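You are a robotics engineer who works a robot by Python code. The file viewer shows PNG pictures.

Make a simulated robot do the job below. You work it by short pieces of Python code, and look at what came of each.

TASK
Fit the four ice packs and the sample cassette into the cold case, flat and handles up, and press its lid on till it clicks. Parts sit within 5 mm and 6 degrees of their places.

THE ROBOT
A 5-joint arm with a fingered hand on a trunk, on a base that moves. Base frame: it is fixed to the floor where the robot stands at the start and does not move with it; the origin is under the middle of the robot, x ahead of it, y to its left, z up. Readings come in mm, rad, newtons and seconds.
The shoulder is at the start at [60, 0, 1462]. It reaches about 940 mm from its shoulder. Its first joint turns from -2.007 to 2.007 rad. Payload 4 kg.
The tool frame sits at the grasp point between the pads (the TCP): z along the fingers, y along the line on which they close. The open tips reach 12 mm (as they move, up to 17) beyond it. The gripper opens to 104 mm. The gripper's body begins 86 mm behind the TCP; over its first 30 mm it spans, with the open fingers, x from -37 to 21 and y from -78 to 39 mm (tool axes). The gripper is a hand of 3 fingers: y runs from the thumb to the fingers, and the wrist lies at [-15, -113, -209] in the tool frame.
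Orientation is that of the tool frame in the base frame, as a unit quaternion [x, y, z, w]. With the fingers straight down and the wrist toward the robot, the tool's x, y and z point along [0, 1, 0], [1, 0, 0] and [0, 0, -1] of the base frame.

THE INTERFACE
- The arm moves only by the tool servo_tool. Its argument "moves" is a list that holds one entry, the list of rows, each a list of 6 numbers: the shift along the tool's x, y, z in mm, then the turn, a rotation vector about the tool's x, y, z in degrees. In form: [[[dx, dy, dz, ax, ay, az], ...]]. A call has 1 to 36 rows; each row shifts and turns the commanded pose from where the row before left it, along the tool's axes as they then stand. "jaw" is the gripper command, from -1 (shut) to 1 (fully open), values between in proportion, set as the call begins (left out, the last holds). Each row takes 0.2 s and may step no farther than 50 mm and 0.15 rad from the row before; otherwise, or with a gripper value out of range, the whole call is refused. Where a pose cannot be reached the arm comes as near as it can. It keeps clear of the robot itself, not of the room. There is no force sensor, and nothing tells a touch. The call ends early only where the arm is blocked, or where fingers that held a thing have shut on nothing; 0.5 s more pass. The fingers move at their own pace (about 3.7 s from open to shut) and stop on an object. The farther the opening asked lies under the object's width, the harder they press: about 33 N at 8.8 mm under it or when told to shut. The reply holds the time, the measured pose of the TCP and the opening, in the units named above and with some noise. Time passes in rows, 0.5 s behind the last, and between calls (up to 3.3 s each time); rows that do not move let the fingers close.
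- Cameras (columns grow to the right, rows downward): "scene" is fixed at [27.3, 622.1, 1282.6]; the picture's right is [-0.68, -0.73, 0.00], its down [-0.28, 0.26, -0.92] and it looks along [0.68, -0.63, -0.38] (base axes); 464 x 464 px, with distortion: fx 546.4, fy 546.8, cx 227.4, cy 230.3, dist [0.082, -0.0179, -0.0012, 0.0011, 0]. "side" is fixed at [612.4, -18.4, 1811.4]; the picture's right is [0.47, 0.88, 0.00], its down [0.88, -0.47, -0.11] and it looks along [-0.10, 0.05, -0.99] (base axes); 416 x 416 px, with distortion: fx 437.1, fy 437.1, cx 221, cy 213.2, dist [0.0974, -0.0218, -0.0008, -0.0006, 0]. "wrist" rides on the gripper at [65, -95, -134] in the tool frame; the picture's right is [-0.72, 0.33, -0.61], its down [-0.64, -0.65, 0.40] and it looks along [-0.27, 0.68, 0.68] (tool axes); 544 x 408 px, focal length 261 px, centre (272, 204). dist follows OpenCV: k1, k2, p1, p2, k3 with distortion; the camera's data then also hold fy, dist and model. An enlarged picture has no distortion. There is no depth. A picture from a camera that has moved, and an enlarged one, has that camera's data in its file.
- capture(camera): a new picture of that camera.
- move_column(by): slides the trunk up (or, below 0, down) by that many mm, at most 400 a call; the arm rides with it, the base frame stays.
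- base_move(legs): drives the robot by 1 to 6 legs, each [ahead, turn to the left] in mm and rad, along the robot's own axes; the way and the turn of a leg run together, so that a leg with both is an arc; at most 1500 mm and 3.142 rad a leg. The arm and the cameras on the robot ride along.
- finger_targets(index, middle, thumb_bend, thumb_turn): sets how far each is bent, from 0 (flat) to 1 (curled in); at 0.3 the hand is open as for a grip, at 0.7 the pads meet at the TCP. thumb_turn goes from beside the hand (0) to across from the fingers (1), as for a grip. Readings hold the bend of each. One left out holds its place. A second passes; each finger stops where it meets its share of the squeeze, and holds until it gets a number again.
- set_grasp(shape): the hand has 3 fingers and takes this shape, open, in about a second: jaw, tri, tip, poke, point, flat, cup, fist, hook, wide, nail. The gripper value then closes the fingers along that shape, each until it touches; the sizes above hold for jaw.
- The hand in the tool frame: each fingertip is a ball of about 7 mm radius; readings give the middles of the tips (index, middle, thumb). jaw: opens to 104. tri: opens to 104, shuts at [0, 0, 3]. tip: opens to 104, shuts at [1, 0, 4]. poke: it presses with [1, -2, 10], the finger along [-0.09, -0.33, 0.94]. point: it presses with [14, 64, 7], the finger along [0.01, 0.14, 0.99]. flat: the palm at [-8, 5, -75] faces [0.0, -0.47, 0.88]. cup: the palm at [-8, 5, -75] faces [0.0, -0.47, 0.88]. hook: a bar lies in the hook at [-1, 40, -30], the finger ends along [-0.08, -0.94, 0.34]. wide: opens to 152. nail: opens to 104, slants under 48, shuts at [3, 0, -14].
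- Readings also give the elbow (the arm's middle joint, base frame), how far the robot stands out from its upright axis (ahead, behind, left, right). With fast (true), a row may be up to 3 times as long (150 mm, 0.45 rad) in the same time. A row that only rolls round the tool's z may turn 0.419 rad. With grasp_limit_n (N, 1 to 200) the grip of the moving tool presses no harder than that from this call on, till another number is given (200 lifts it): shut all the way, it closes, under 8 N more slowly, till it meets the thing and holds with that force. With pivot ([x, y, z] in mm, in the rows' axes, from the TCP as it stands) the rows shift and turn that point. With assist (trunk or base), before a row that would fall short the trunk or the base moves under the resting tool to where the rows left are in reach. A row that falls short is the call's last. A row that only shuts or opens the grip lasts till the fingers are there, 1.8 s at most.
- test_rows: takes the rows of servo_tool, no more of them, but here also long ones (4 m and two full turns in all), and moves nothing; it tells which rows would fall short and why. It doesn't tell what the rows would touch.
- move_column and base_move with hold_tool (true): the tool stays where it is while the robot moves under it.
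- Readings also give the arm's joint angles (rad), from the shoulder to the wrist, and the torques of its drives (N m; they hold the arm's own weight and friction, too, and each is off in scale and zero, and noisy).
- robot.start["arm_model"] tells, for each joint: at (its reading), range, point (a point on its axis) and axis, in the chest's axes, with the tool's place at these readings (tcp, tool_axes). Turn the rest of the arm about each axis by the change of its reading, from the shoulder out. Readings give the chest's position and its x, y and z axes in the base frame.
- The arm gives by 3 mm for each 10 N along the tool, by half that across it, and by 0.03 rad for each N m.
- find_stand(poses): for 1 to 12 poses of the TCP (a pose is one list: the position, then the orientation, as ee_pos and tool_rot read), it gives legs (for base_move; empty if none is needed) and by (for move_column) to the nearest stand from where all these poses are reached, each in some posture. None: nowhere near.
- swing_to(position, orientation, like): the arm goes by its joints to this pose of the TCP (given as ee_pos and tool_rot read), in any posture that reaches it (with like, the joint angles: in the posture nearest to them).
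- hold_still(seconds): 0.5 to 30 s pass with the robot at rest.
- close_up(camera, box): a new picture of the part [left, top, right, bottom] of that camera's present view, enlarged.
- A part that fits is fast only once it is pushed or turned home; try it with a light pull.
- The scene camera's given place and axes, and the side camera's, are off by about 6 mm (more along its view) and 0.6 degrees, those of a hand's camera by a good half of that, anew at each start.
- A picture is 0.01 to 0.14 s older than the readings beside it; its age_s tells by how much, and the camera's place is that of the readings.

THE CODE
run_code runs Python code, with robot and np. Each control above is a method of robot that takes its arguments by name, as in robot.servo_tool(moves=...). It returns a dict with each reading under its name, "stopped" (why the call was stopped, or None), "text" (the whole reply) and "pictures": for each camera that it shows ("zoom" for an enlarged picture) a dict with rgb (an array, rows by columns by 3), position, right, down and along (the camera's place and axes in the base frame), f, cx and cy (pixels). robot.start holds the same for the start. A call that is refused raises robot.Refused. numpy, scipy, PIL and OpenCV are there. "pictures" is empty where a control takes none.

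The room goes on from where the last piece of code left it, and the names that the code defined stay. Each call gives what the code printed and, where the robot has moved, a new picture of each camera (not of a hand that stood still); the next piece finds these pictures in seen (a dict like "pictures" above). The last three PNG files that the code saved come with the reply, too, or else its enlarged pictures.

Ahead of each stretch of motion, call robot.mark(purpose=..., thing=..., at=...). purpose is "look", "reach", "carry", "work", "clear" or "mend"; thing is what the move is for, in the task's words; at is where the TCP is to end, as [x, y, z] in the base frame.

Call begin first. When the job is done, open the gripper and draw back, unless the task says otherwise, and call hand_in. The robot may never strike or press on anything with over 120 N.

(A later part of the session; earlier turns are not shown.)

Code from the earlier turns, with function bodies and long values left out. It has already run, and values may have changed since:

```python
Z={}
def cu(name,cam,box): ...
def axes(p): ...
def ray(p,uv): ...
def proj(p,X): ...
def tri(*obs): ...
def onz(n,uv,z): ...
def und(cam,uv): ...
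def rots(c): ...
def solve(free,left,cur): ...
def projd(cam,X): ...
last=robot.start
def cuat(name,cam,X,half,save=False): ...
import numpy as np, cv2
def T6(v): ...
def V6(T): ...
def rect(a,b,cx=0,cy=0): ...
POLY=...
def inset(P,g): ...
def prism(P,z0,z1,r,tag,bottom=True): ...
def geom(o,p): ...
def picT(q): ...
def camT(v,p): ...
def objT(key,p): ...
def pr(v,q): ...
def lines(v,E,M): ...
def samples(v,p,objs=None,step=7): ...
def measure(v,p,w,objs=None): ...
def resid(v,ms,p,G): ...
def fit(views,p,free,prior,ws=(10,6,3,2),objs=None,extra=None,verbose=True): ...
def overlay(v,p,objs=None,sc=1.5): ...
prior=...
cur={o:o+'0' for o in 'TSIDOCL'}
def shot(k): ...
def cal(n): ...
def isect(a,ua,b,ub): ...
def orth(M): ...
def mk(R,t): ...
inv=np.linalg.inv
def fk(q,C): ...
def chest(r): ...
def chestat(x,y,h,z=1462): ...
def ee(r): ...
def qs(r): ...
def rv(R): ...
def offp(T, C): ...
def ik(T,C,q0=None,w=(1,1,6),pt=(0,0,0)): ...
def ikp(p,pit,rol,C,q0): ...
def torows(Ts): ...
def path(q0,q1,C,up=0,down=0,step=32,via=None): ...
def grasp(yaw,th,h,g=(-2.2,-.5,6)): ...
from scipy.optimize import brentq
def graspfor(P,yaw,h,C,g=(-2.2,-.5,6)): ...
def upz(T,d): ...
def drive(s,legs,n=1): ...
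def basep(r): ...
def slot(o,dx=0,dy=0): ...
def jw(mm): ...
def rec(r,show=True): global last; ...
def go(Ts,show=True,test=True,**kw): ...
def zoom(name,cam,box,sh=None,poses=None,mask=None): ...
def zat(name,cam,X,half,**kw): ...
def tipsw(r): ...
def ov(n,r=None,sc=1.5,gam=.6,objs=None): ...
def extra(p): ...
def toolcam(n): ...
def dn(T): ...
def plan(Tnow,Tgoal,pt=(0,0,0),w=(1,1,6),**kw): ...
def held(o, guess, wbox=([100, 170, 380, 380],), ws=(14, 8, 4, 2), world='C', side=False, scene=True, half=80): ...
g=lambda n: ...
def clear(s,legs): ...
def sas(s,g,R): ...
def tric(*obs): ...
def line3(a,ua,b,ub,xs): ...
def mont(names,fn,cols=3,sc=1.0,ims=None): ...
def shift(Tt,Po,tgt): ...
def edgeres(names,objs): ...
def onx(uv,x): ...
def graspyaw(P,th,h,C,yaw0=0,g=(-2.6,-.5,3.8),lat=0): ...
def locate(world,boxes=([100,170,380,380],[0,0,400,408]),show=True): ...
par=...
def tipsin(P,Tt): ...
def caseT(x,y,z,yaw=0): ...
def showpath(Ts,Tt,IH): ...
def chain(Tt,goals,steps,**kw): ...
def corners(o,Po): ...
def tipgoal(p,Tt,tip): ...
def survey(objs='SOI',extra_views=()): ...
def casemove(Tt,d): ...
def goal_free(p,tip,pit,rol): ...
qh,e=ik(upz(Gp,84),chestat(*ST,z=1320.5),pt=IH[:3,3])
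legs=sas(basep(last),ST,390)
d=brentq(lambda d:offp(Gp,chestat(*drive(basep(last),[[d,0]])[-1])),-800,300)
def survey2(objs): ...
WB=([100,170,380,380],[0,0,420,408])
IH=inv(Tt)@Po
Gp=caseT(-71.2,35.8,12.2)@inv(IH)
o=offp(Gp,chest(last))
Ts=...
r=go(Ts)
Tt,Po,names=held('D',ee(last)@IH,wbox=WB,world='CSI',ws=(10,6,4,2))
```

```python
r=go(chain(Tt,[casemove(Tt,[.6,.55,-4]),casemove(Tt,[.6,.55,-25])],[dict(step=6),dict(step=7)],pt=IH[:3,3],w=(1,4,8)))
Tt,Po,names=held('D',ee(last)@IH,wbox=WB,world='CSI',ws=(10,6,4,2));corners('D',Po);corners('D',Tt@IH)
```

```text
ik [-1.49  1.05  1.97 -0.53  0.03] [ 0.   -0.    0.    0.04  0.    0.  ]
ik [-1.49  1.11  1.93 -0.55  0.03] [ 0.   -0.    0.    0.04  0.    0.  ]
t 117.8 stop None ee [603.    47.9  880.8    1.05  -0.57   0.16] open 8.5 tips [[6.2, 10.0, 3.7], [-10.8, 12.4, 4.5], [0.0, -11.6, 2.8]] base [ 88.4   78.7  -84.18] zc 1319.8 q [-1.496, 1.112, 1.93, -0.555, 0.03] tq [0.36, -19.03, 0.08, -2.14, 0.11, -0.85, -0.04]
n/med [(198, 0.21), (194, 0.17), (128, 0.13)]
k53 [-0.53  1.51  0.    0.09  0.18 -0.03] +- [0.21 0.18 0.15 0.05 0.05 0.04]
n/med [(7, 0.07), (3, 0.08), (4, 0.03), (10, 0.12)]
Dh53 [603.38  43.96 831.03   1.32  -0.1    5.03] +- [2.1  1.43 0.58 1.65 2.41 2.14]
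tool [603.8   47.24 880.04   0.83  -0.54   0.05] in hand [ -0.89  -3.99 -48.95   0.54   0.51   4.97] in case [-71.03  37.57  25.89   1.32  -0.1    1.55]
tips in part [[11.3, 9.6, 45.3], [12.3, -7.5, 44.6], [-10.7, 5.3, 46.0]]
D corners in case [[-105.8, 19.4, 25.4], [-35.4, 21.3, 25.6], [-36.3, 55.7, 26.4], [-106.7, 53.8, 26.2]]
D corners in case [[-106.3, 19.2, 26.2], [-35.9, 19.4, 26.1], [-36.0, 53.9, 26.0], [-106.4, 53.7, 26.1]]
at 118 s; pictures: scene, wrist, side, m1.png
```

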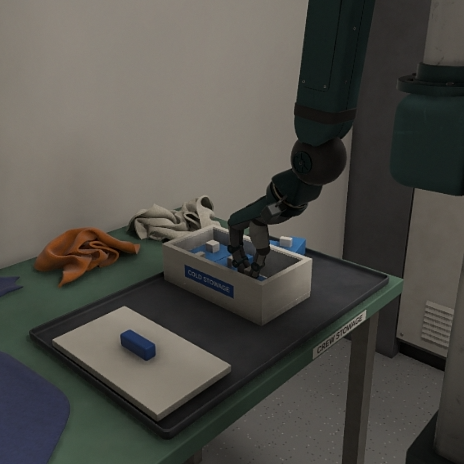

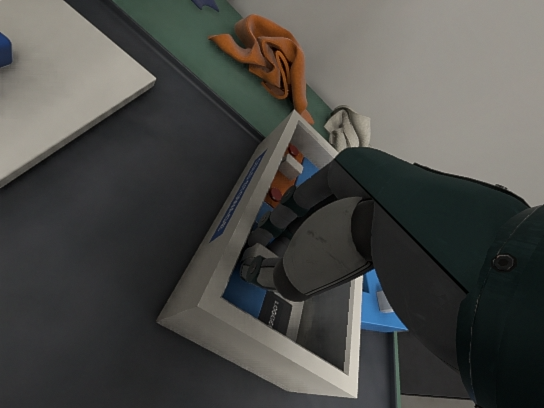

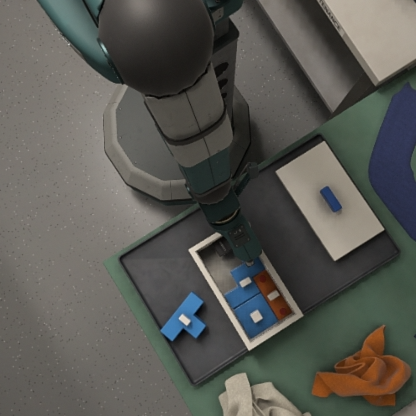

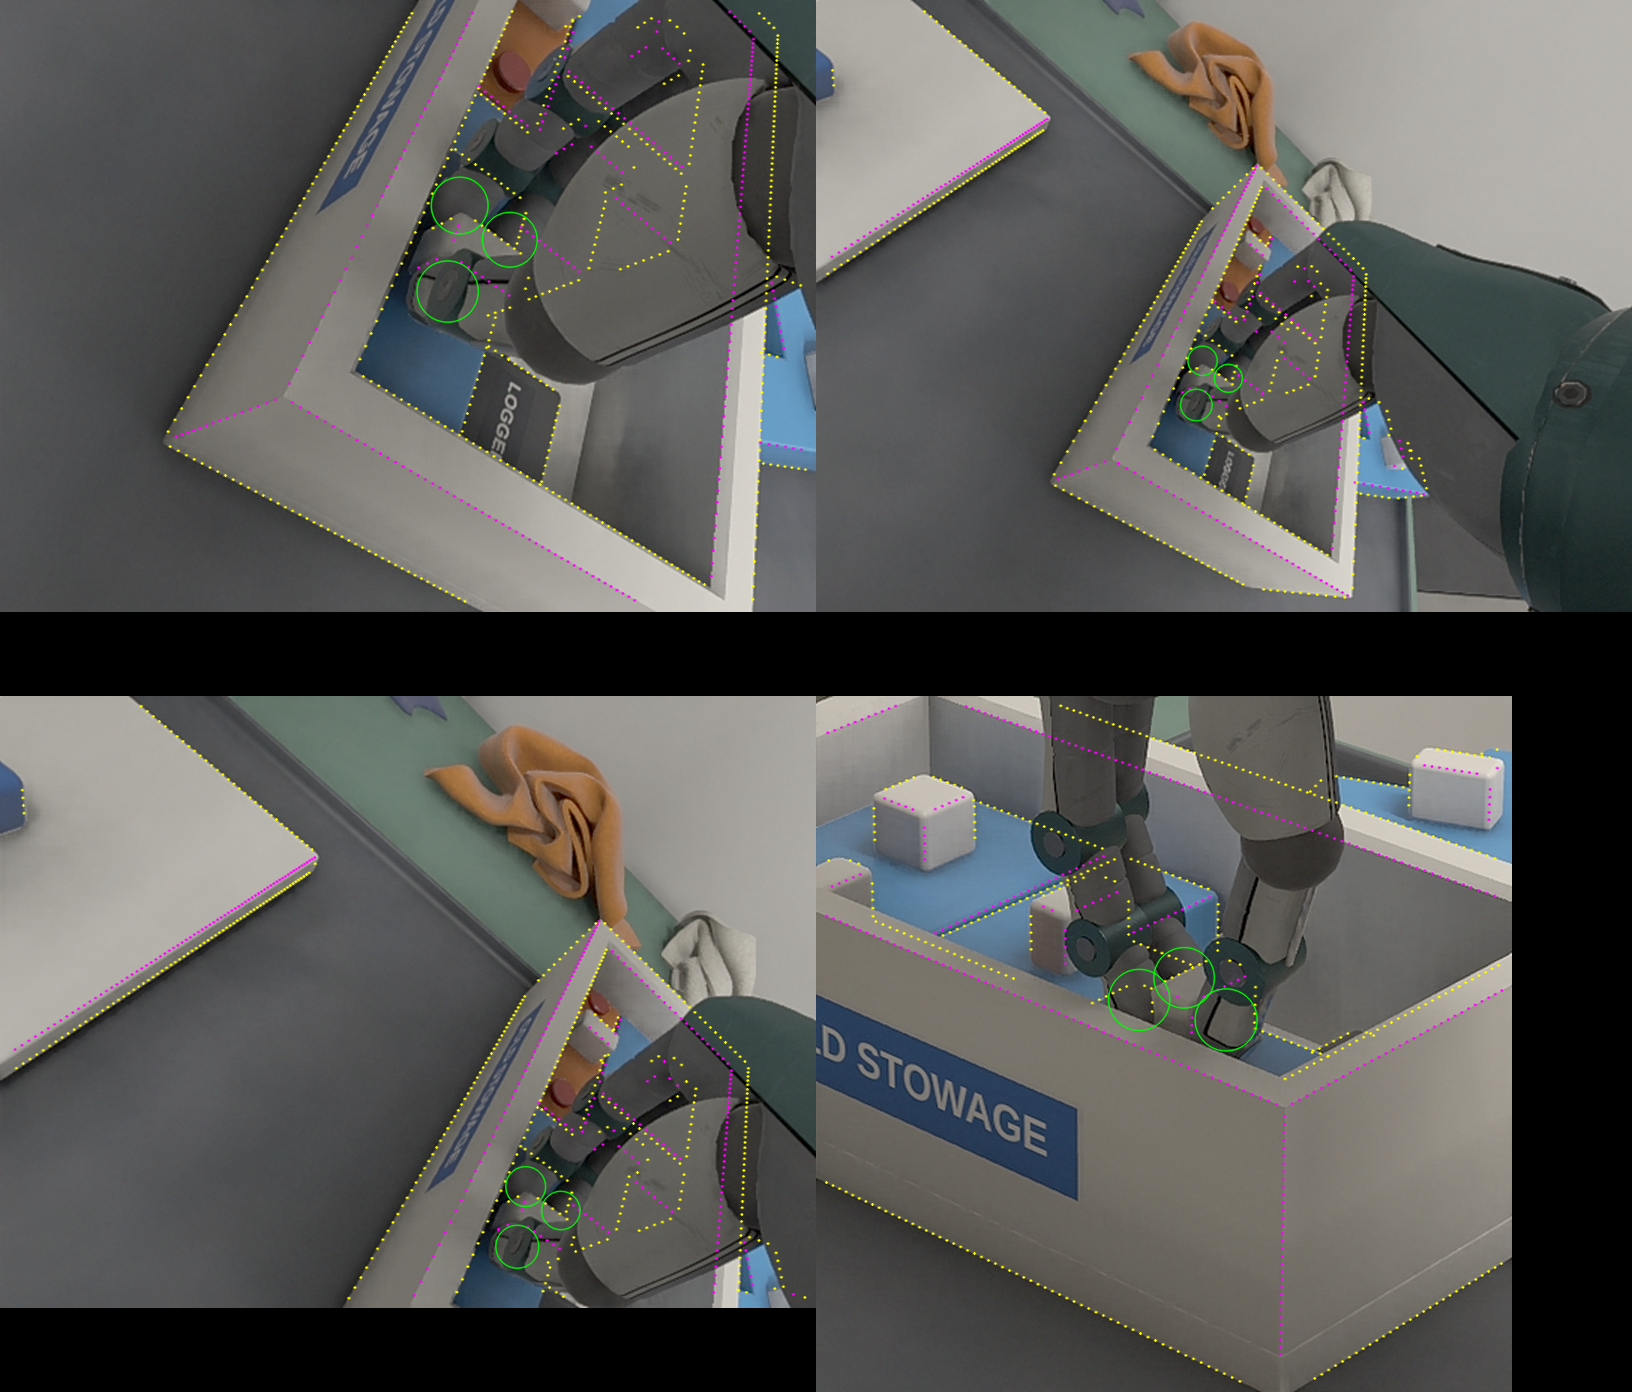

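```python
r=go(chain(Tt,[casemove(Tt,[0,-.8,-4]),casemove(Tt,[0,-.9,-15.2])],[dict(step=6),dict(step=5)],pt=IH[:3,3],w=(1,4,8)))
par['Din']=V6(caseT(-71.2,35.8,12.2))[[0,1,5]];cur['D']='Din'
Tt,nm=locate('CSI',boxes=WB);corners('D',Tt@IH);print(tipsin(objT('C1',par),Tt))
zat('cA','scene',Tt[:3,3]+[0,0,15],50);mont(None,'m1.png',2,ims=[ov(nm[0],last,1.7),ov('cA',last,1.7)])
```

```text
ik [-1.49  1.12  1.92 -0.56  0.03] [-0.    0.   -0.   -0.06 -0.   -0.  ]
ik [-1.49  1.16  1.9  -0.57  0.03] [-0.    0.   -0.   -0.07 -0.   -0.  ]
t 118.9 stop None ee [604.2   47.1  866.3    1.05  -0.57   0.16] open 8.6 tips [[6.2, 10.0, 3.7], [-10.8, 12.4, 4.5], [0.0, -11.6, 2.8]] base [ 88.3   78.7  -84.18] zc 1319.9 q [-1.494, 1.154, 1.901, -0.567, 0.028] tq [0.15, -18.49, 0.03, -1.8, 0.01, -0.43, -0.05]
n/med [(207, 0.22), (198, 0.15)]
k54 [-0.12  0.26  0.39  0.1   0.25 -0.09] +- [0.2  0.16 0.16 0.05 0.05 0.05]
tool [604.51  46.26 865.9    0.79  -0.66   0.06]
D corners in case [[-105.5, 18.2, 12.0], [-35.1, 18.3, 12.0], [-35.2, 52.8, 11.9], [-105.6, 52.6, 11.9]]
[[-59.37  45.45  57.26]
 [-57.98  28.35  56.25]
 [-81.31  40.53  57.83]]
at 119 s; pictures: scene, wrist, side, m1.png
```

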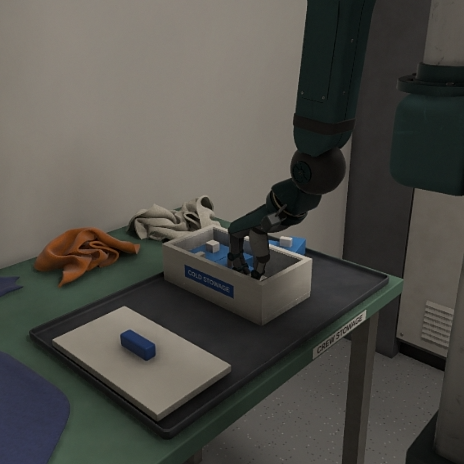

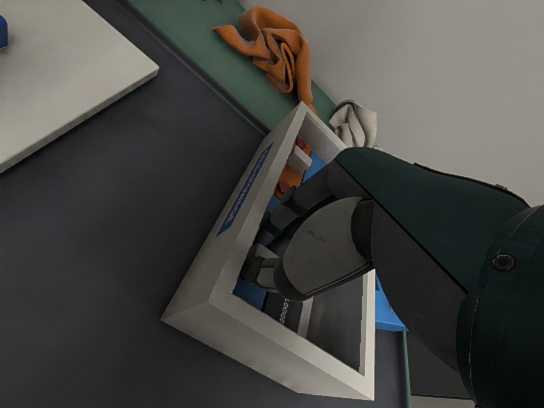

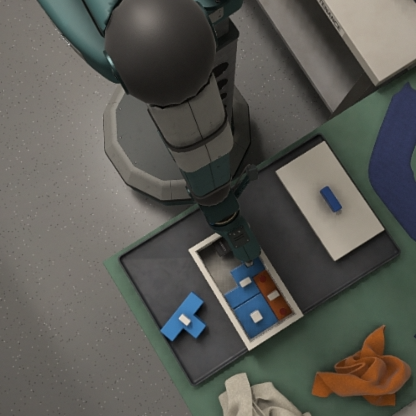

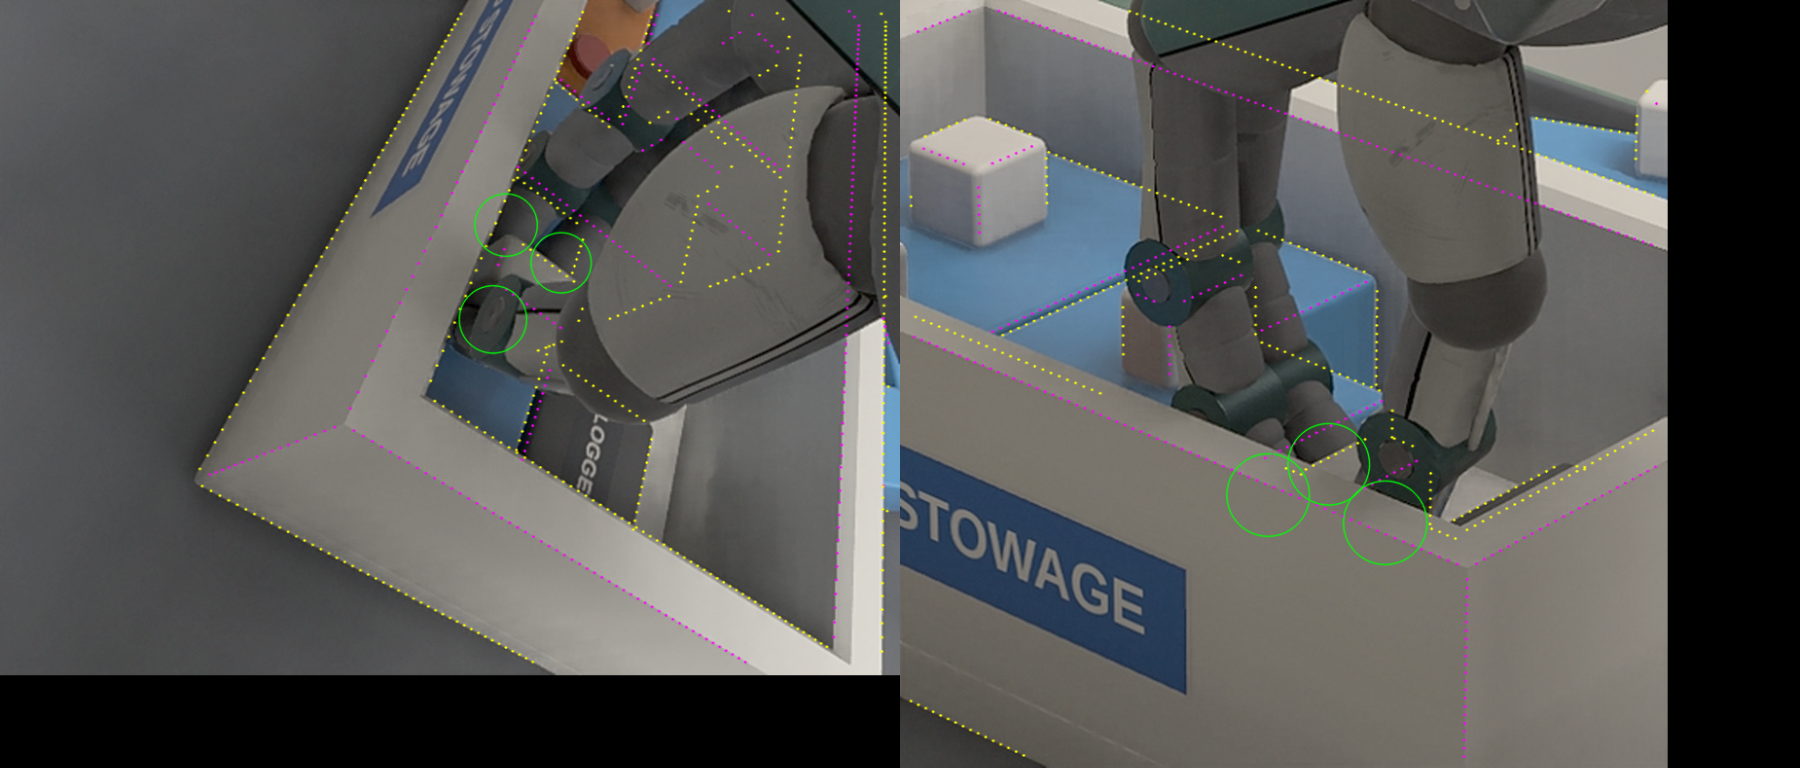

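```python
robot.mark(purpose='clear',thing='small ice pack',at=upz(ee(last),60)[:3,3].round().tolist())
r=rec(robot.servo_tool(moves=[[[0]*6]],jaw=jw(20)))
Tt,nm=locate('CSI',boxes=WB,show=False);print(tipsin(objT('C1',par),Tt))
PT_=objT('T0',par);G=PT_@grasp(0,-8,45.8,(-2.6,-.5,3.4))
xb=brentq(lambda x:offp(G,chestat(x,-565,5)),300,1300);ST=(xb,-565,5);legs=sas(basep(last),ST,390);print(ST,legs,clear(basep(last),legs))
qh,e=ik(upz(G,95),chestat(*ST,z=1320),q0=[-1.7,1.3,1.1,1.3,2.9]);print(qh,e,ik(G,chestat(*ST,z=1320),q0=qh))
Tl=plan(Tt,casemove(Tt,[0,-1.5,55]),step=20,w=(4,4,1));ql=ik(Tl[-1],chest(last),qs(last))[0]
Tf=path(ql,qh,chest(last),up=40,step=30);rows=np.array(torows(Tf));print(len(rows),np.linalg.norm(rows[:,3:],axis=1).round(1),np.array([t[:3,3] for t in Tf[::3]]).round().tolist())
```

```text
t 119.9 stop None ee [603.7   46.7  864.6    1.05  -0.57   0.16] open 17.6 tips [[5.5, 16.8, 3.7], [-11.0, 16.7, 3.7], [-0.1, -16.5, 2.3]] base [ 88.3   78.7  -84.18] zc 1319.8 q [-1.494, 1.155, 1.897, -0.567, 0.028] tq [0.34, -19.09, 0.12, -2.31, 0.19, -0.63, 0.02]
n/med [(216, 0.15), (198, 0.13)]
k55 [ 0.33 -0.02  0.52  0.09  0.29 -0.06] +- [0.19 0.16 0.15 0.05 0.05 0.04]
tool [604.49  46.16 864.63   0.73  -0.64   0.07]
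[[-52.66  44.25  56.05]
 [-53.74  27.78  55.84]
 [-86.25  40.62  57.01]]
(715.9130801355889, -565, 5) [[311.56430337969135, 0.0], [607.0285969648367, 1.5564835819611196], [174.70342913274715, 0.0]] {'leg': np.float64(360.0), 'backleg': np.float64(487.0), 'wall': np.float64(422.0), 'rack': np.float64(468.0), 'bench': np.float64(385.0)}
[-1.7   1.11  1.46  1.23  2.91] [-0. -0. -0. -0.  0. -0.] (array([-1.7 ,  1.36,  1.28,  1.16,  2.91]), array([-0., -0., -0., -0.,  0., -0.]))
ik [-1.49  1.    2.   -0.51  0.03] [-0.    0.   -0.   -0.01 -0.   -0.15]
30 [0.1 1.5 3.2 4.3 5.3 6.2 7.2 7.7 7.7 7.6 7.6 7.5 7.4 7.4 7.3 7.2 7.2 7.1 7.  7.  7.  6.9 6.9 6.4 5.6 4.7 3.9 3.1 2.3 1.5] [[604.0, 46.0, 920.0], [602.0, 48.0, 939.0], [594.0, 53.0, 947.0], [583.0, 62.0, 951.0], [571.0, 70.0, 952.0], [560.0, 78.0, 952.0], [548.0, 87.0, 952.0], [537.0, 95.0, 951.0], [526.0, 103.0, 950.0], [518.0, 109.0, 949.0], [514.0, 111.0, 949.0]]
at 120 s; pictures: scene, wrist, side, 398_zoom.png, 399_zoom.png
```

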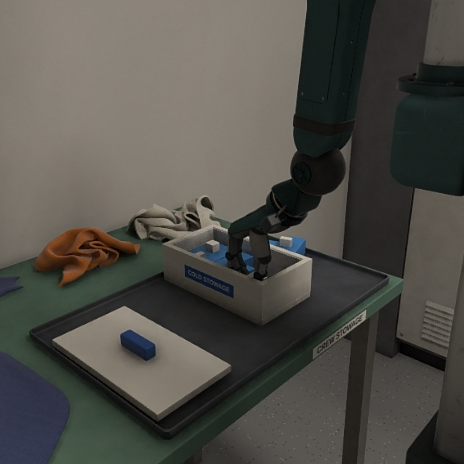

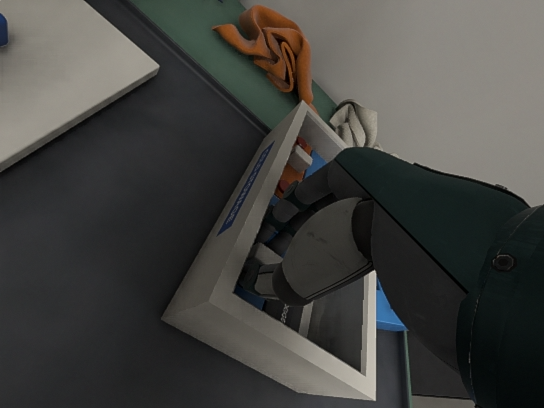

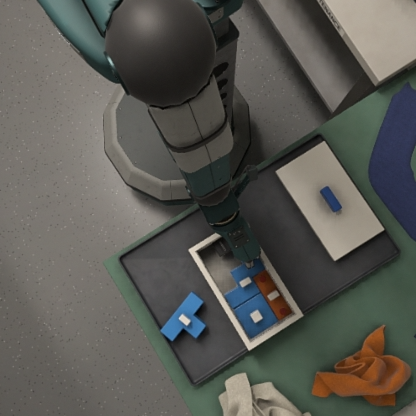

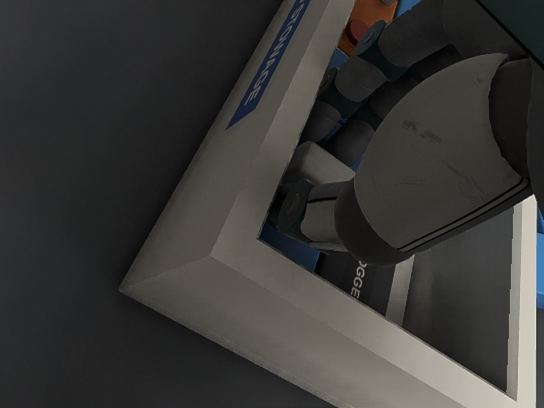

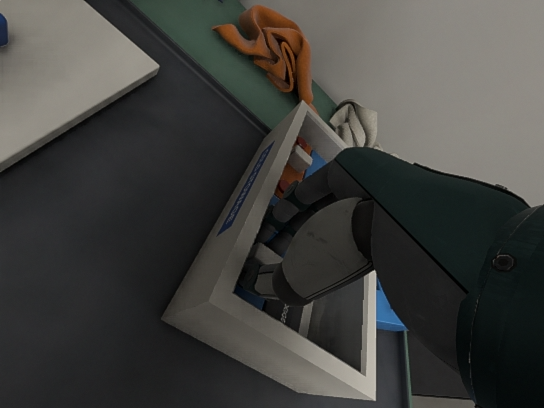

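```python
Ts=Tl+Tf[1:];t=robot.test_rows(moves=[torows(Ts)])['text'];print(len(Ts),t)
if t.startswith('every row'):
    r=go(Tl)
    robot.mark(purpose='reach',thing='T-shaped ice pack',at=G[:3,3].round().tolist())
    r=go(path(qs(last),qh,chest(last),up=40,step=30),jaw=jw(25));print([l for l in r['text'].split('\n') if 'reach' in l])
```

```text
35 every row is in reach
fingertips at the last pose, as now bent (base frame): [[500.0, 99.0, 943.0], [493.0, 114.0, 946.0], [529.0, 118.0, 945.0]]
t 121.1 stop None ee [604.3   44.8  919.5    0.97  -0.49   0.16] open 17.9 tips [[5.5, 16.8, 3.7], [-11.0, 16.7, 3.7], [-0.1, -16.5, 2.3]] base [ 88.4   78.7  -84.18] zc 1319.8 q [-1.489, 0.998, 1.998, -0.51, 0.024] tq [-0.31, -18.36, -0.08, -3.03, 0.03, -0.6, -0.04]
t 127.5 stop None ee [ 514.7   110.4   950.5    -8.15   -0.1  -156.1 ] open 24.2 tips [[6.0, 18.9, 4.9], [-11.1, 20.0, 4.6], [0.1, -19.8, 3.1]] base [ 88.5   78.8  -84.18] zc 1319.8 q [-1.702, 1.112, 1.457, 1.232, 2.908] tq [-0.01, -20.14, 0.49, -3.7, 0.1, 0.6, -0.02]
[]
at 128 s; pictures: scene, wrist, side
```

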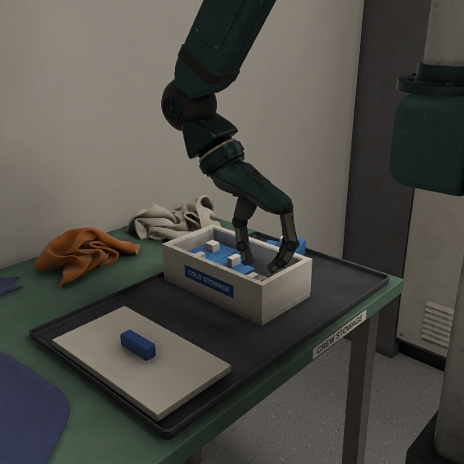

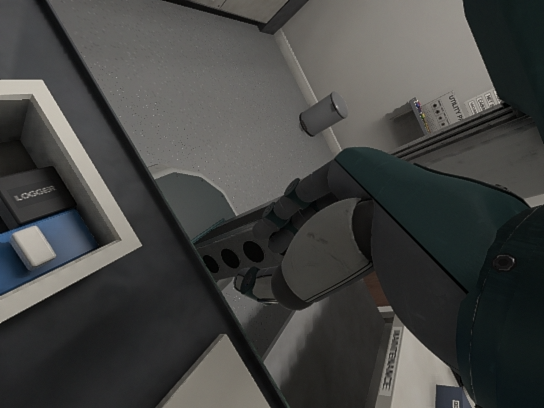

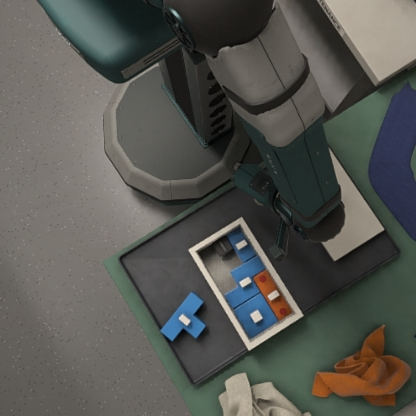

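```python
survey2('SD')
legs=sas(basep(last),ST,390)
r=rec(robot.base_move(legs=legs))
Tt,nm=locate('CT',boxes=WB);print(tipsin(PT_,Tt),dn(fk(qs(last),chest(last))))
print(graspfor(PT_,0,45.8,chest(last),(-2.6,-.5,3.4))[0])
```

```text
n/med [(196, 0.07), (256, 0.06), (236, 0.04), (240, 0.07)]
C1 [676.57  10.76   3.47] +- [0.04 0.03 0.02]
n/med [(56, 0.14), (34, 0.08), (59, 0.31), (71, 0.32)]
Sin [ 677.34   11.57 -177.26] +- [0.07 0.1  0.18]
Din [603.79  42.28   2.7 ] +- [0.11 0.25 0.87]
S corners in case [[0.8, 54.1, 12.2], [-33.6, 54.5, 12.2], [-34.5, -15.9, 12.2], [1.4, -16.4, 12.2], [0.9, -52.3, 12.2], [35.3, -52.7, 12.2], [36.2, 17.7, 12.2], [0.3, 18.1, 12.2]]
  offset [  0.81   0.76 179.27]
D corners in case [[-106.2, 19.1, 12.2], [-35.8, 18.2, 12.2], [-35.3, 52.6, 12.2], [-105.7, 53.6, 12.2]]
  offset [ 1.26 -0.13 -0.78]
t 135.0 stop None ee [ 687.1  -143.6   948.8    -8.23   -0.24  -67.54] open 24.2 tips [[6.0, 18.9, 4.9], [-11.1, 20.0, 4.6], [0.1, -19.8, 3.1]] base [ 707.4  -568.8     4.37] zc 1321.0 q [-1.702, 1.114, 1.456, 1.232, 2.908] tq [0.04, -20.44, 0.55, -4.09, 0.03, 0.76, 0.04]
n/med [(110, 0.29), (102, 0.07)]
k56 [ 0.59  0.37 -1.29 -0.13  0.02 -0.1 ] +- [0.35 0.37 0.23 0.07 0.07 0.08]
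tool [ 685.33 -142.8   948.98   -8.37   -0.02  -67.59]
[[ 21.72   2.79 138.13]
 [ 22.67 -14.1  140.91]
 [-17.03  -2.43 140.75]] [ 685.16 -142.38  950.09   -8.15   -0.09  -67.46]
-9.09419230694097
at 135 s; pictures: scene, wrist, side, m2.png, m1.png
```

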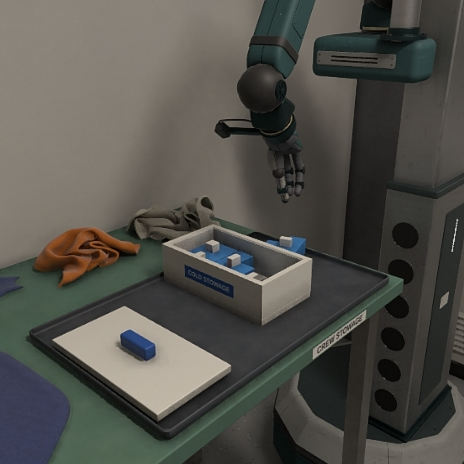

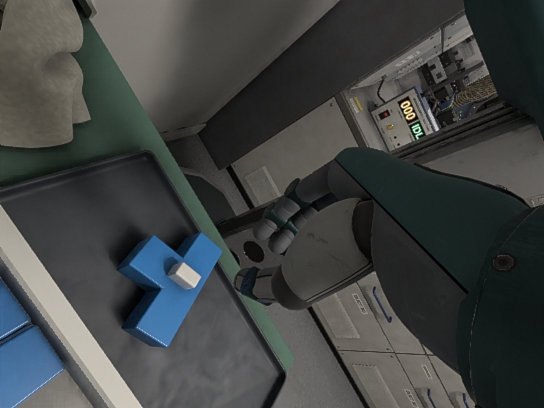

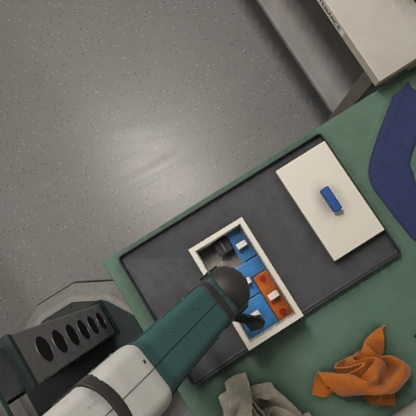

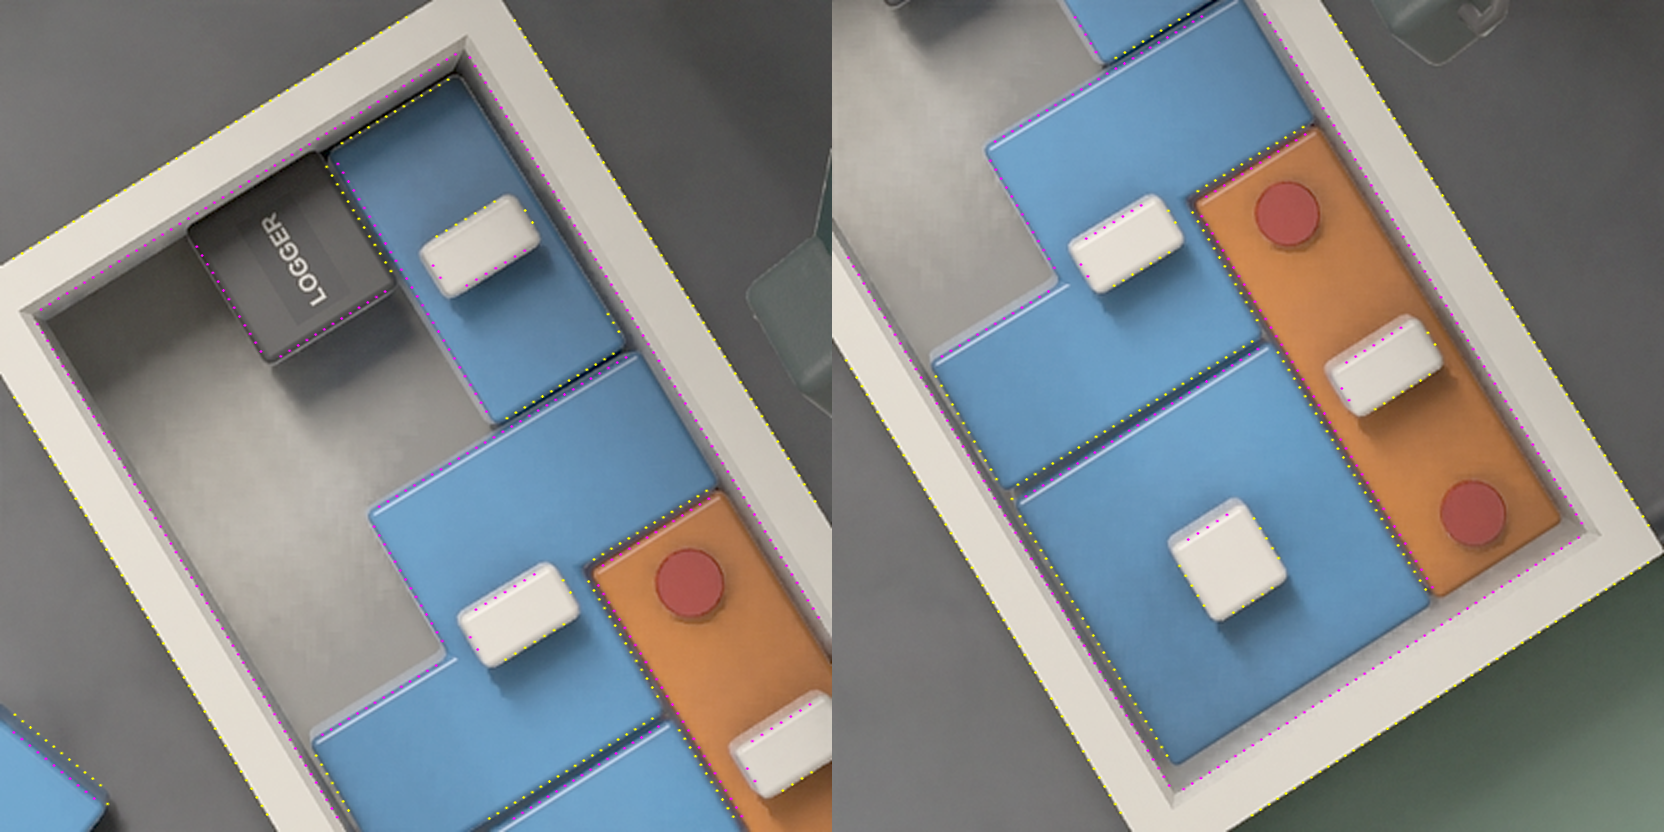

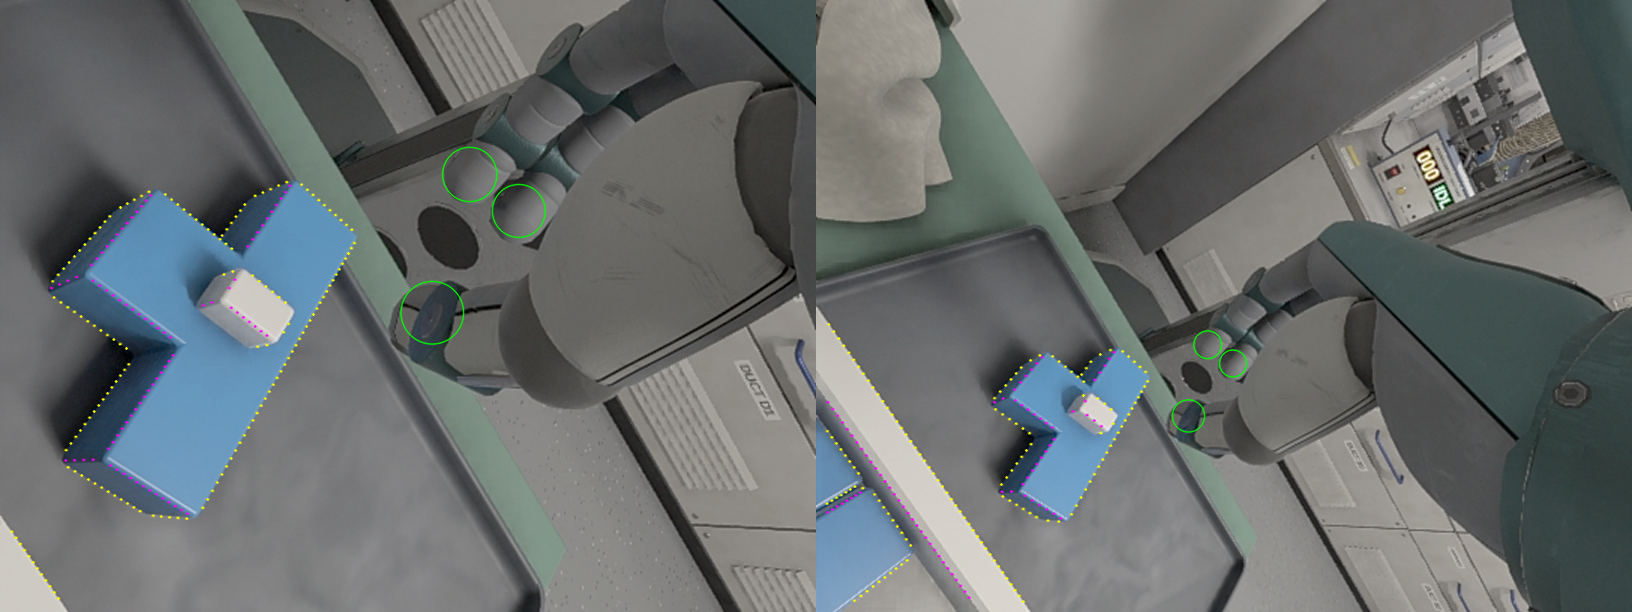

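```python
th,G=graspfor(PT_,0,45.6,chest(last),(-2.4,-.5,3.4))
r=go(plan(Tt,upz(G,14),step=24,down=30));Tt,nm=locate('CT',boxes=WB,show=False);print(tipsin(PT_,Tt))
r=go(plan(Tt,G,step=8));Tt,nm=locate('CT',boxes=WB,show=False);tp=tipsin(PT_,Tt);print(tp)
if abs(tp[:2,1].mean())<1.3 and abs(tp[:2,2].mean()-45)<1.5:
    r=rec(robot.servo_tool(moves=[[[0]*6]],jaw=-1,grasp_limit_n=18));print(r['bend'])
    Tt,Po,names=held('T',PT_,wbox=WB,world='CO')
```

```text
ik [-1.69  1.33  1.29  1.19  2.88] [-0.   -0.   -0.   -0.06  0.29 -0.01]
t 136.6 stop None ee [ 690.7  -138.1   866.     -9.24    0.01  -66.98] open 24.2 tips [[6.0, 18.9, 4.9], [-11.1, 20.0, 4.6], [0.1, -19.8, 3.1]] base [ 707.7  -568.8     4.38] zc 1321.0 q [-1.688, 1.33, 1.29, 1.183, 2.88] tq [0.46, -20.57, -0.16, -3.51, 0.01, 0.71, -0.01]
n/med [(153, 0.15), (127, 0.07)]
k57 [ 0.24  0.65 -0.77 -0.09  0.01 -0.09] +- [0.24 0.29 0.16 0.07 0.06 0.06]
tool [ 689.59 -138.65  867.65   -9.25    0.2   -67.12]
[[ 19.5    8.39  56.64]
 [ 20.59  -8.44  59.68]
 [-19.2    2.9   59.51]]
ik [-1.69  1.37  1.25  1.18  2.88] [-0.   -0.   -0.   -0.04  0.21 -0.01]
t 137.5 stop None ee [ 689.7  -137.6   853.4    -9.15   -0.12  -66.96] open 24.2 tips [[6.0, 18.9, 4.9], [-11.1, 20.0, 4.6], [0.1, -19.8, 3.1]] base [ 707.7  -568.7     4.38] zc 1321.0 q [-1.688, 1.368, 1.251, 1.183, 2.882] tq [0.27, -21.67, 0.11, -3.41, 0.06, 0.75, -0.01]
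n/med [(161, 0.21), (129, 0.07)]
k58 [ 1.13  0.31  0.1  -0.19 -0.1  -0.1 ] +- [0.22 0.28 0.16 0.07 0.06 0.06]
tool [ 689.15 -137.89  854.22   -9.18    0.04  -67.09]
[[ 18.64   8.3   43.27]
 [ 19.73  -8.54  46.3 ]
 [-20.06   2.78  46.02]]
t 138.9 stop None ee [ 689.7  -137.9   853.3    -9.13   -0.01  -66.97] open 7.6 tips [[5.8, 10.2, 4.5], [-10.5, 10.8, 3.8], [-0.3, -11.4, 3.1]] base [ 707.7  -568.7     4.38] zc 1321.0 q [-1.688, 1.368, 1.253, 1.182, 2.882] tq [0.47, -21.88, -0.05, -3.81, 0.05, 0.8, 0.01]
[0.67, 0.67, 0.66, 1.0]
n/med [(77, 0.09), (128, 0.04), (94, 0.05)]
k59 [ 0.85  0.66 -0.36 -0.07  0.05 -0.1 ] +- [0.18 0.23 0.24 0.09 0.09 0.06]
n/med [(83, 0.19), (41, 0.1), (36, 0.15), (39, 0.58)]
Th59 [ 686.27 -138.58  805.36    0.05    0.3   -66.48] +- [0.09 0.12 0.13 0.27 0.17 0.15]
tool [ 689.12 -138.14  854.53   -9.22   -0.11  -67.06] in hand [ -0.8    5.12 -48.98   9.27   0.31   0.63] in case [   0.63 -149.66    0.22    0.05    0.3   -69.96]
tips in part [[10.8, 7.7, 43.9], [11.2, -8.2, 47.2], [-10.9, 2.2, 46.1]]
at 139 s; pictures: scene, wrist, side, m1.png
```

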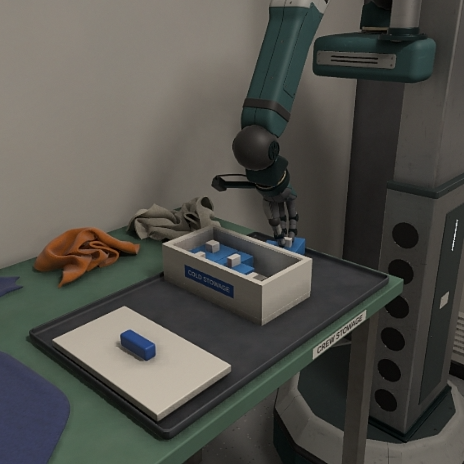

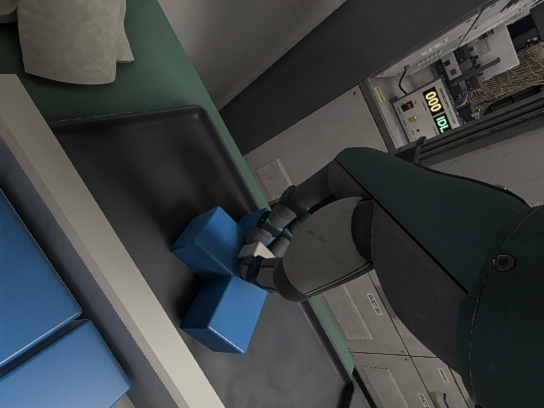

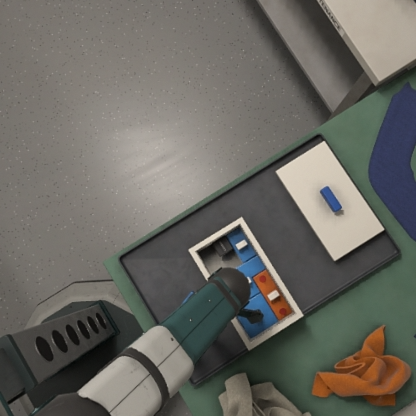

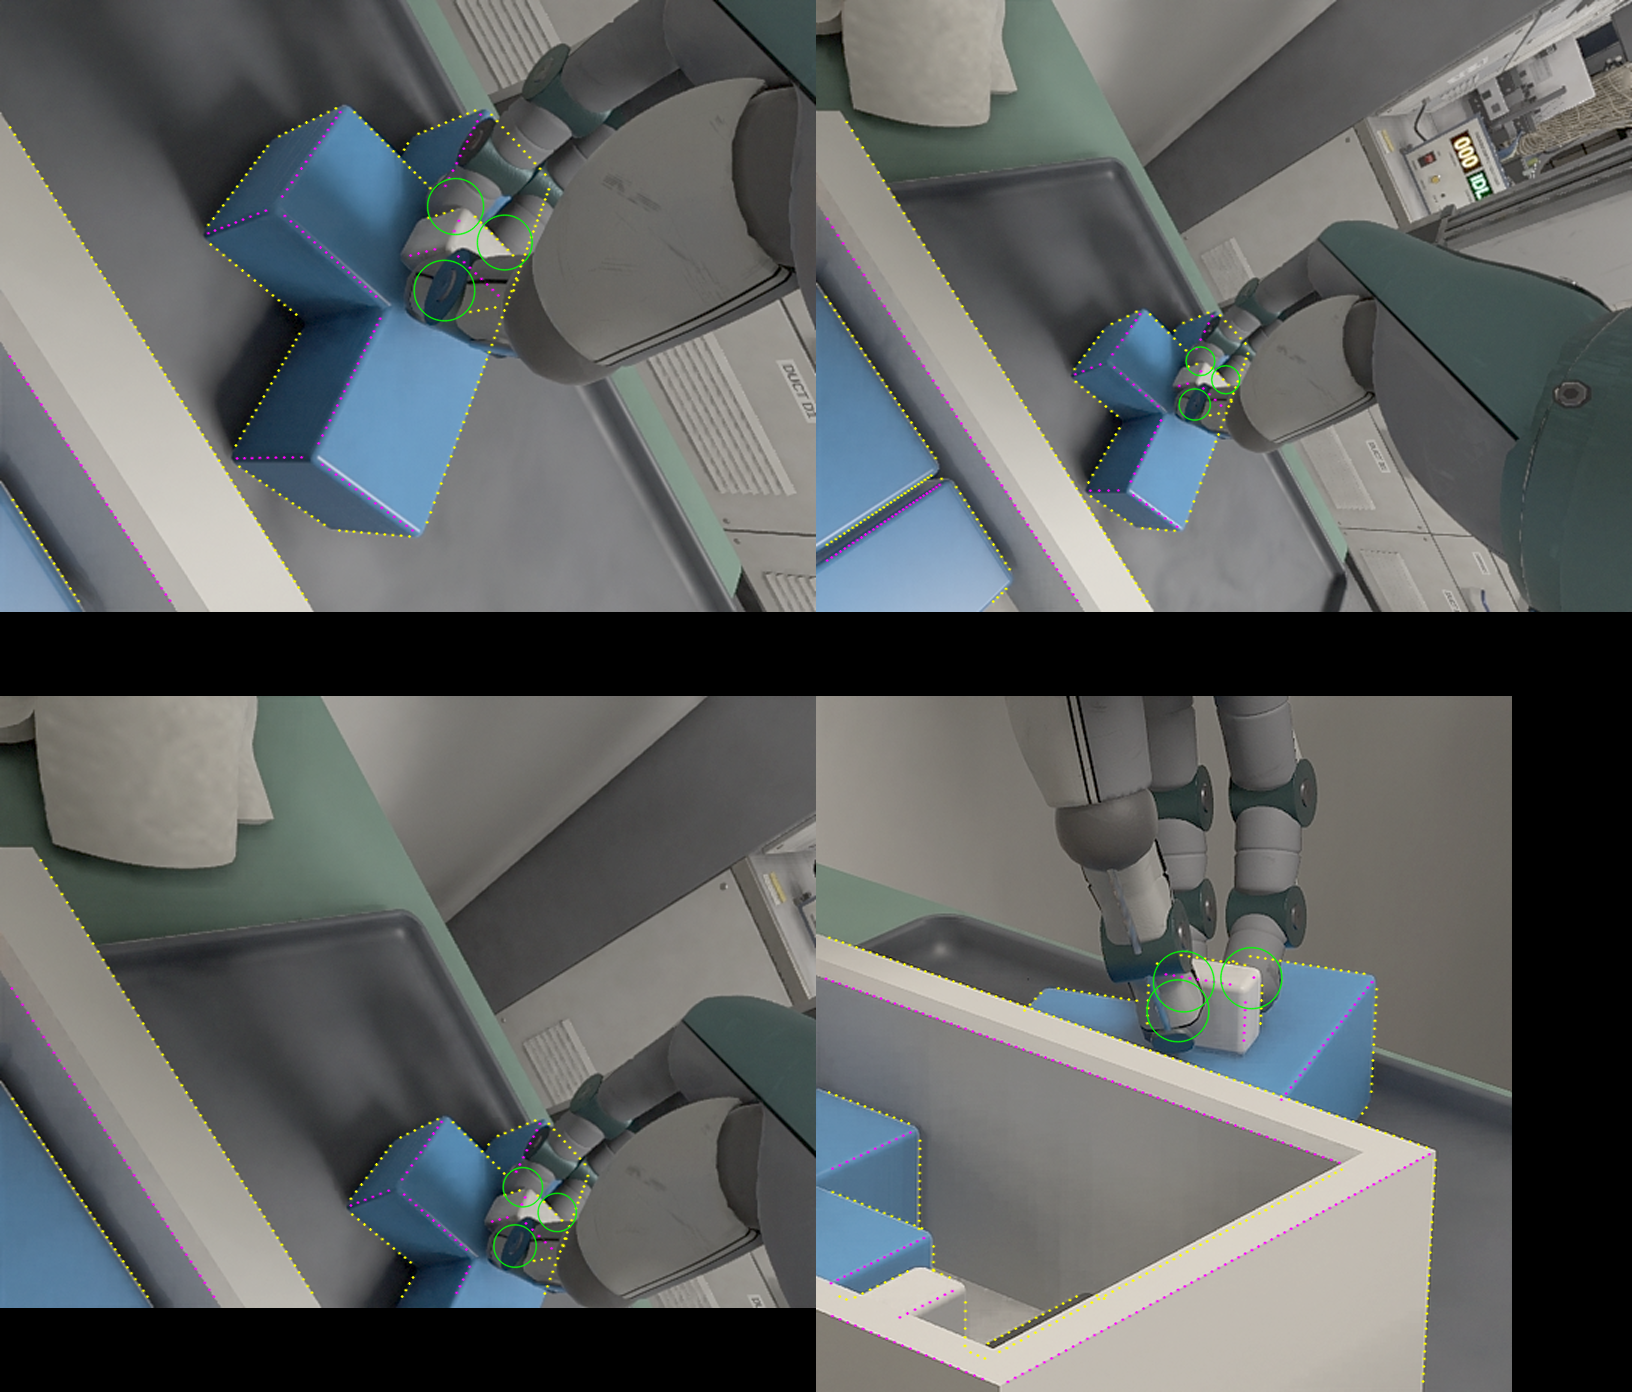

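```python
import inspect
IH=np.linalg.inv(Tt)@Po
print(np.round(V6(IH),2))
print(np.round(V6(ee(last)),2), basep(last), qs(last))
```

```text
[   5.12   -0.8    48.98 -170.73   -0.31   89.37]
[ 689.7  -137.9   853.3   179.99    9.13   23.02] [ 707.7  -568.7     4.38] [-1.69  1.37  1.25  1.18  2.88]
at 139 s; pictures: none, as the robot has not moved
```

```python
Gp=slot('T')@inv(IH)
print(dn(Gp))
for x in (80,100,130):
    y=brentq(lambda y:offp(Gp,chestat(x,y,-85,1321)),-100,300)
    ST=(x,y,-85)
    print(ST,[ik(upz(Gp,d),chestat(*ST,z=1321),pt=IH[:3,3],w=(1,4,8)) for d in (0,65,120)])
    legs=sas(basep(last),ST,390);print(legs,clear(basep(last),legs))
```

```text
[624.61 -16.6  866.51  -9.27  -0.41   2.9 ]
(80, 123.65022784764997, -85) [(array([-1.33,  1.18,  1.78, -0.49, -0.26]), array([-0., -0.,  0.,  0., -0.,  0.])), (array([-1.33,  1.  ,  1.9 , -0.42, -0.26]), array([-0., -0., -0.,  0., -0.,  0.])), (array([-1.33,  0.85,  1.97, -0.34, -0.26]), array([-0., -0., -0.,  0., -0.,  0.]))]
[[-179.18900089077434, 0.0], [-608.4010364183296, -1.5600026574828965], [-352.51193458433124, 0.0]] {'leg': np.float64(362.0), 'backleg': np.float64(501.0), 'wall': np.float64(440.0), 'rack': np.float64(466.0), 'bench': np.float64(324.0)}
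(100, 120.46366089714277, -85) [(array([-1.33,  1.16,  1.85, -0.54, -0.26]), array([-0., -0., -0.,  0., -0.,  0.])), (array([-1.33,  0.98,  1.97, -0.47, -0.26]), array([-0., -0.,  0.,  0., -0.,  0.])), (array([-1.33,  0.82,  2.04, -0.39, -0.26]), array([-0., -0., -0.,  0., -0.,  0.]))]
[[-159.5416900611907, 0.0], [-608.4010364183296, -1.5600026574828965], [-347.8064410864145, 0.0]] {'leg': np.float64(357.0), 'backleg': np.float64(500.0), 'wall': np.float64(439.0), 'rack': np.float64(468.0), 'bench': np.float64(329.0)}
(130, 115.68381047138192, -85) [(array([-1.33,  1.15,  1.95, -0.62, -0.26]), array([-0., -0., -0.,  0., -0.,  0.])), (array([-1.33,  0.95,  2.07, -0.55, -0.26]), array([-0., -0., -0.,  0., -0.,  0.])), (array([-1.33,  0.79,  2.14, -0.46, -0.26]), array([-0., -0., -0.,  0., -0.,  0.]))]
[[-130.0707238168155, 0.0], [-608.4010364183296, -1.5600026574828965], [-340.74820083953927, 0.0]] {'leg': np.float64(336.0), 'backleg': np.float64(499.0), 'wall': np.float64(437.0), 'rack': np.float64(470.0), 'bench': np.float64(336.0)}
at 139 s; pictures: none, as the robot has not moved
```

```python
x=105;ST=(x,brentq(lambda y:offp(Gp,chestat(x,y,-85,1321)),-100,300),-85)
qh,e=ik(upz(Gp,110),chestat(*ST,z=1321),pt=IH[:3,3],w=(1,4,8));print(qh,e)
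C=chest(last)
A=plan(Tt,upz(Tt,135),pt=IH[:3,3],w=(1,4,8),step=25)
q1,e=ik(A[-1],C,qs(last));print(q1,len(A))
B=path(q1,qh,C);print(len(B))
Pc=np.c_[np.array(POLY['T'])*par['pc'][0],np.zeros(len(POLY['T'])),np.ones(len(POLY['T']))]
for t in A+B[1:]:
    w=(t@IH@Pc.T).T[:,:3]+Tt[:3,3]-A[0][:3,3]
    print(t[:3,3].round(0),w[:,2].min().round(0),np.degrees(np.arccos((t@IH)[2,2])).round(0))
```

```text
[-1.33  0.84  2.04 -0.42 -0.26] [-0. -0. -0.  0. -0.  0.]
ik [-1.69  1.03  1.48  1.29  2.88] [-0. -0. -0. -0.  0. -0.]
[-1.69  1.03  1.48  1.29  2.88] 9
32
[ 689. -137.  855.] 805.0 0.0
[ 689. -137.  863.] 813.0 0.0
[ 689. -137.  880.] 830.0 0.0
[ 689. -137.  901.] 851.0 0.0
[ 689. -137.  922.] 872.0 0.0
[ 689. -137.  943.] 893.0 0.0
[ 689. -137.  964.] 915.0 0.0
[ 689. -137.  982.] 932.0 0.0
[ 689. -137.  990.] 940.0 0.0
[ 691. -136.  990.] 939.0 1.0
[ 693. -135.  989.] 938.0 3.0
[ 696. -134.  989.] 936.0 5.0
[ 699. -132.  989.] 933.0 8.0
[ 704. -129.  988.] 931.0 11.0
[ 709. -127.  988.] 928.0 15.0
[ 714. -124.  988.] 924.0 19.0
[ 721. -120.  987.] 921.0 23.0
[ 727. -117.  987.] 919.0 27.0
[ 734. -113.  986.] 917.0 30.0
[ 740. -110.  985.] 915.0 33.0
[ 747. -106.  985.] 914.0 35.0
[ 753. -103.  984.] 913.0 37.0
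[760. -99. 984.] 910.0 38.0
[766. -96. 983.] 909.0 38.0
[773. -92. 983.] 907.0 38.0
[779. -89. 982.] 906.0 38.0
[786. -85. 982.] 906.0 37.0
[792. -82. 981.] 906.0 35.0
[799. -78. 981.] 906.0 33.0
[805. -75. 980.] 907.0 30.0
[812. -71. 980.] 909.0 27.0
[818. -68. 979.] 911.0 23.0
[825. -64. 978.] 914.0 19.0
[830. -61. 978.] 916.0 15.0
[835. -58. 978.] 919.0 11.0
[840. -56. 977.] 921.0 8.0
[843. -54. 977.] 923.0 5.0
[846. -53. 977.] 925.0 3.0
[848. -51. 976.] 926.0 1.0
[850. -51. 976.] 927.0 0.0
at 139 s; pictures: none, as the robot has not moved
```

```python
robot.mark(purpose='carry',thing='T-shaped ice pack',at=Gp[:3,3].round().tolist())
A=plan(Tt,upz(Tt,150),pt=IH[:3,3],w=(1,4,8),step=25)
go(A)
Tt,Po,nm=held('T',upz(Po,150),wbox=WB,world='CSI',side=True)
```

```text
ik [-1.69  1.    1.5   1.31  2.88] [-0. -0. -0. -0.  0. -0.]
t 140.8 stop None ee [ 690.1  -138.1  1003.4    -9.11    0.1   -66.98] open 7.2 tips [[6.8, 10.2, 3.7], [-10.5, 10.8, 3.8], [-0.3, -11.4, 3.1]] base [ 707.8  -568.8     4.38] zc 1321.0 q [-1.689, 0.993, 1.503, 1.306, 2.882] tq [0.06, -20.22, -0.04, -4.88, 0.08, 0.93, 0.04]
n/med [(3, 0.08), (64, 0.05), (21, 0.05)]
k60 [ 0.26  0.48 -0.03 -0.06  0.04 -0.15] +- [0.42 0.43 0.44 0.08 0.08 0.08]
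n/med [(86, 0.26), (41, 0.08), (38, 0.19), (103, 0.23), (17, 0.64)]
Th60 [ 685.88 -137.25  955.6     0.45    1.3   -65.67] +- [0.07 0.08 0.07 0.15 0.11 0.09]
tool [ 688.73 -138.21 1004.09   -9.22    0.04  -67.08] in hand [ -1.96   5.54 -48.22   9.67   1.01   1.6 ] in case [   0.32 -148.31  150.46    0.45    1.3   -69.14]
tips in part [[11.4, 8.4, 43.9], [11.5, -8.7, 46.8], [-10.4, 2.1, 45.2]]
at 141 s; pictures: scene, wrist, side, m1.png
```

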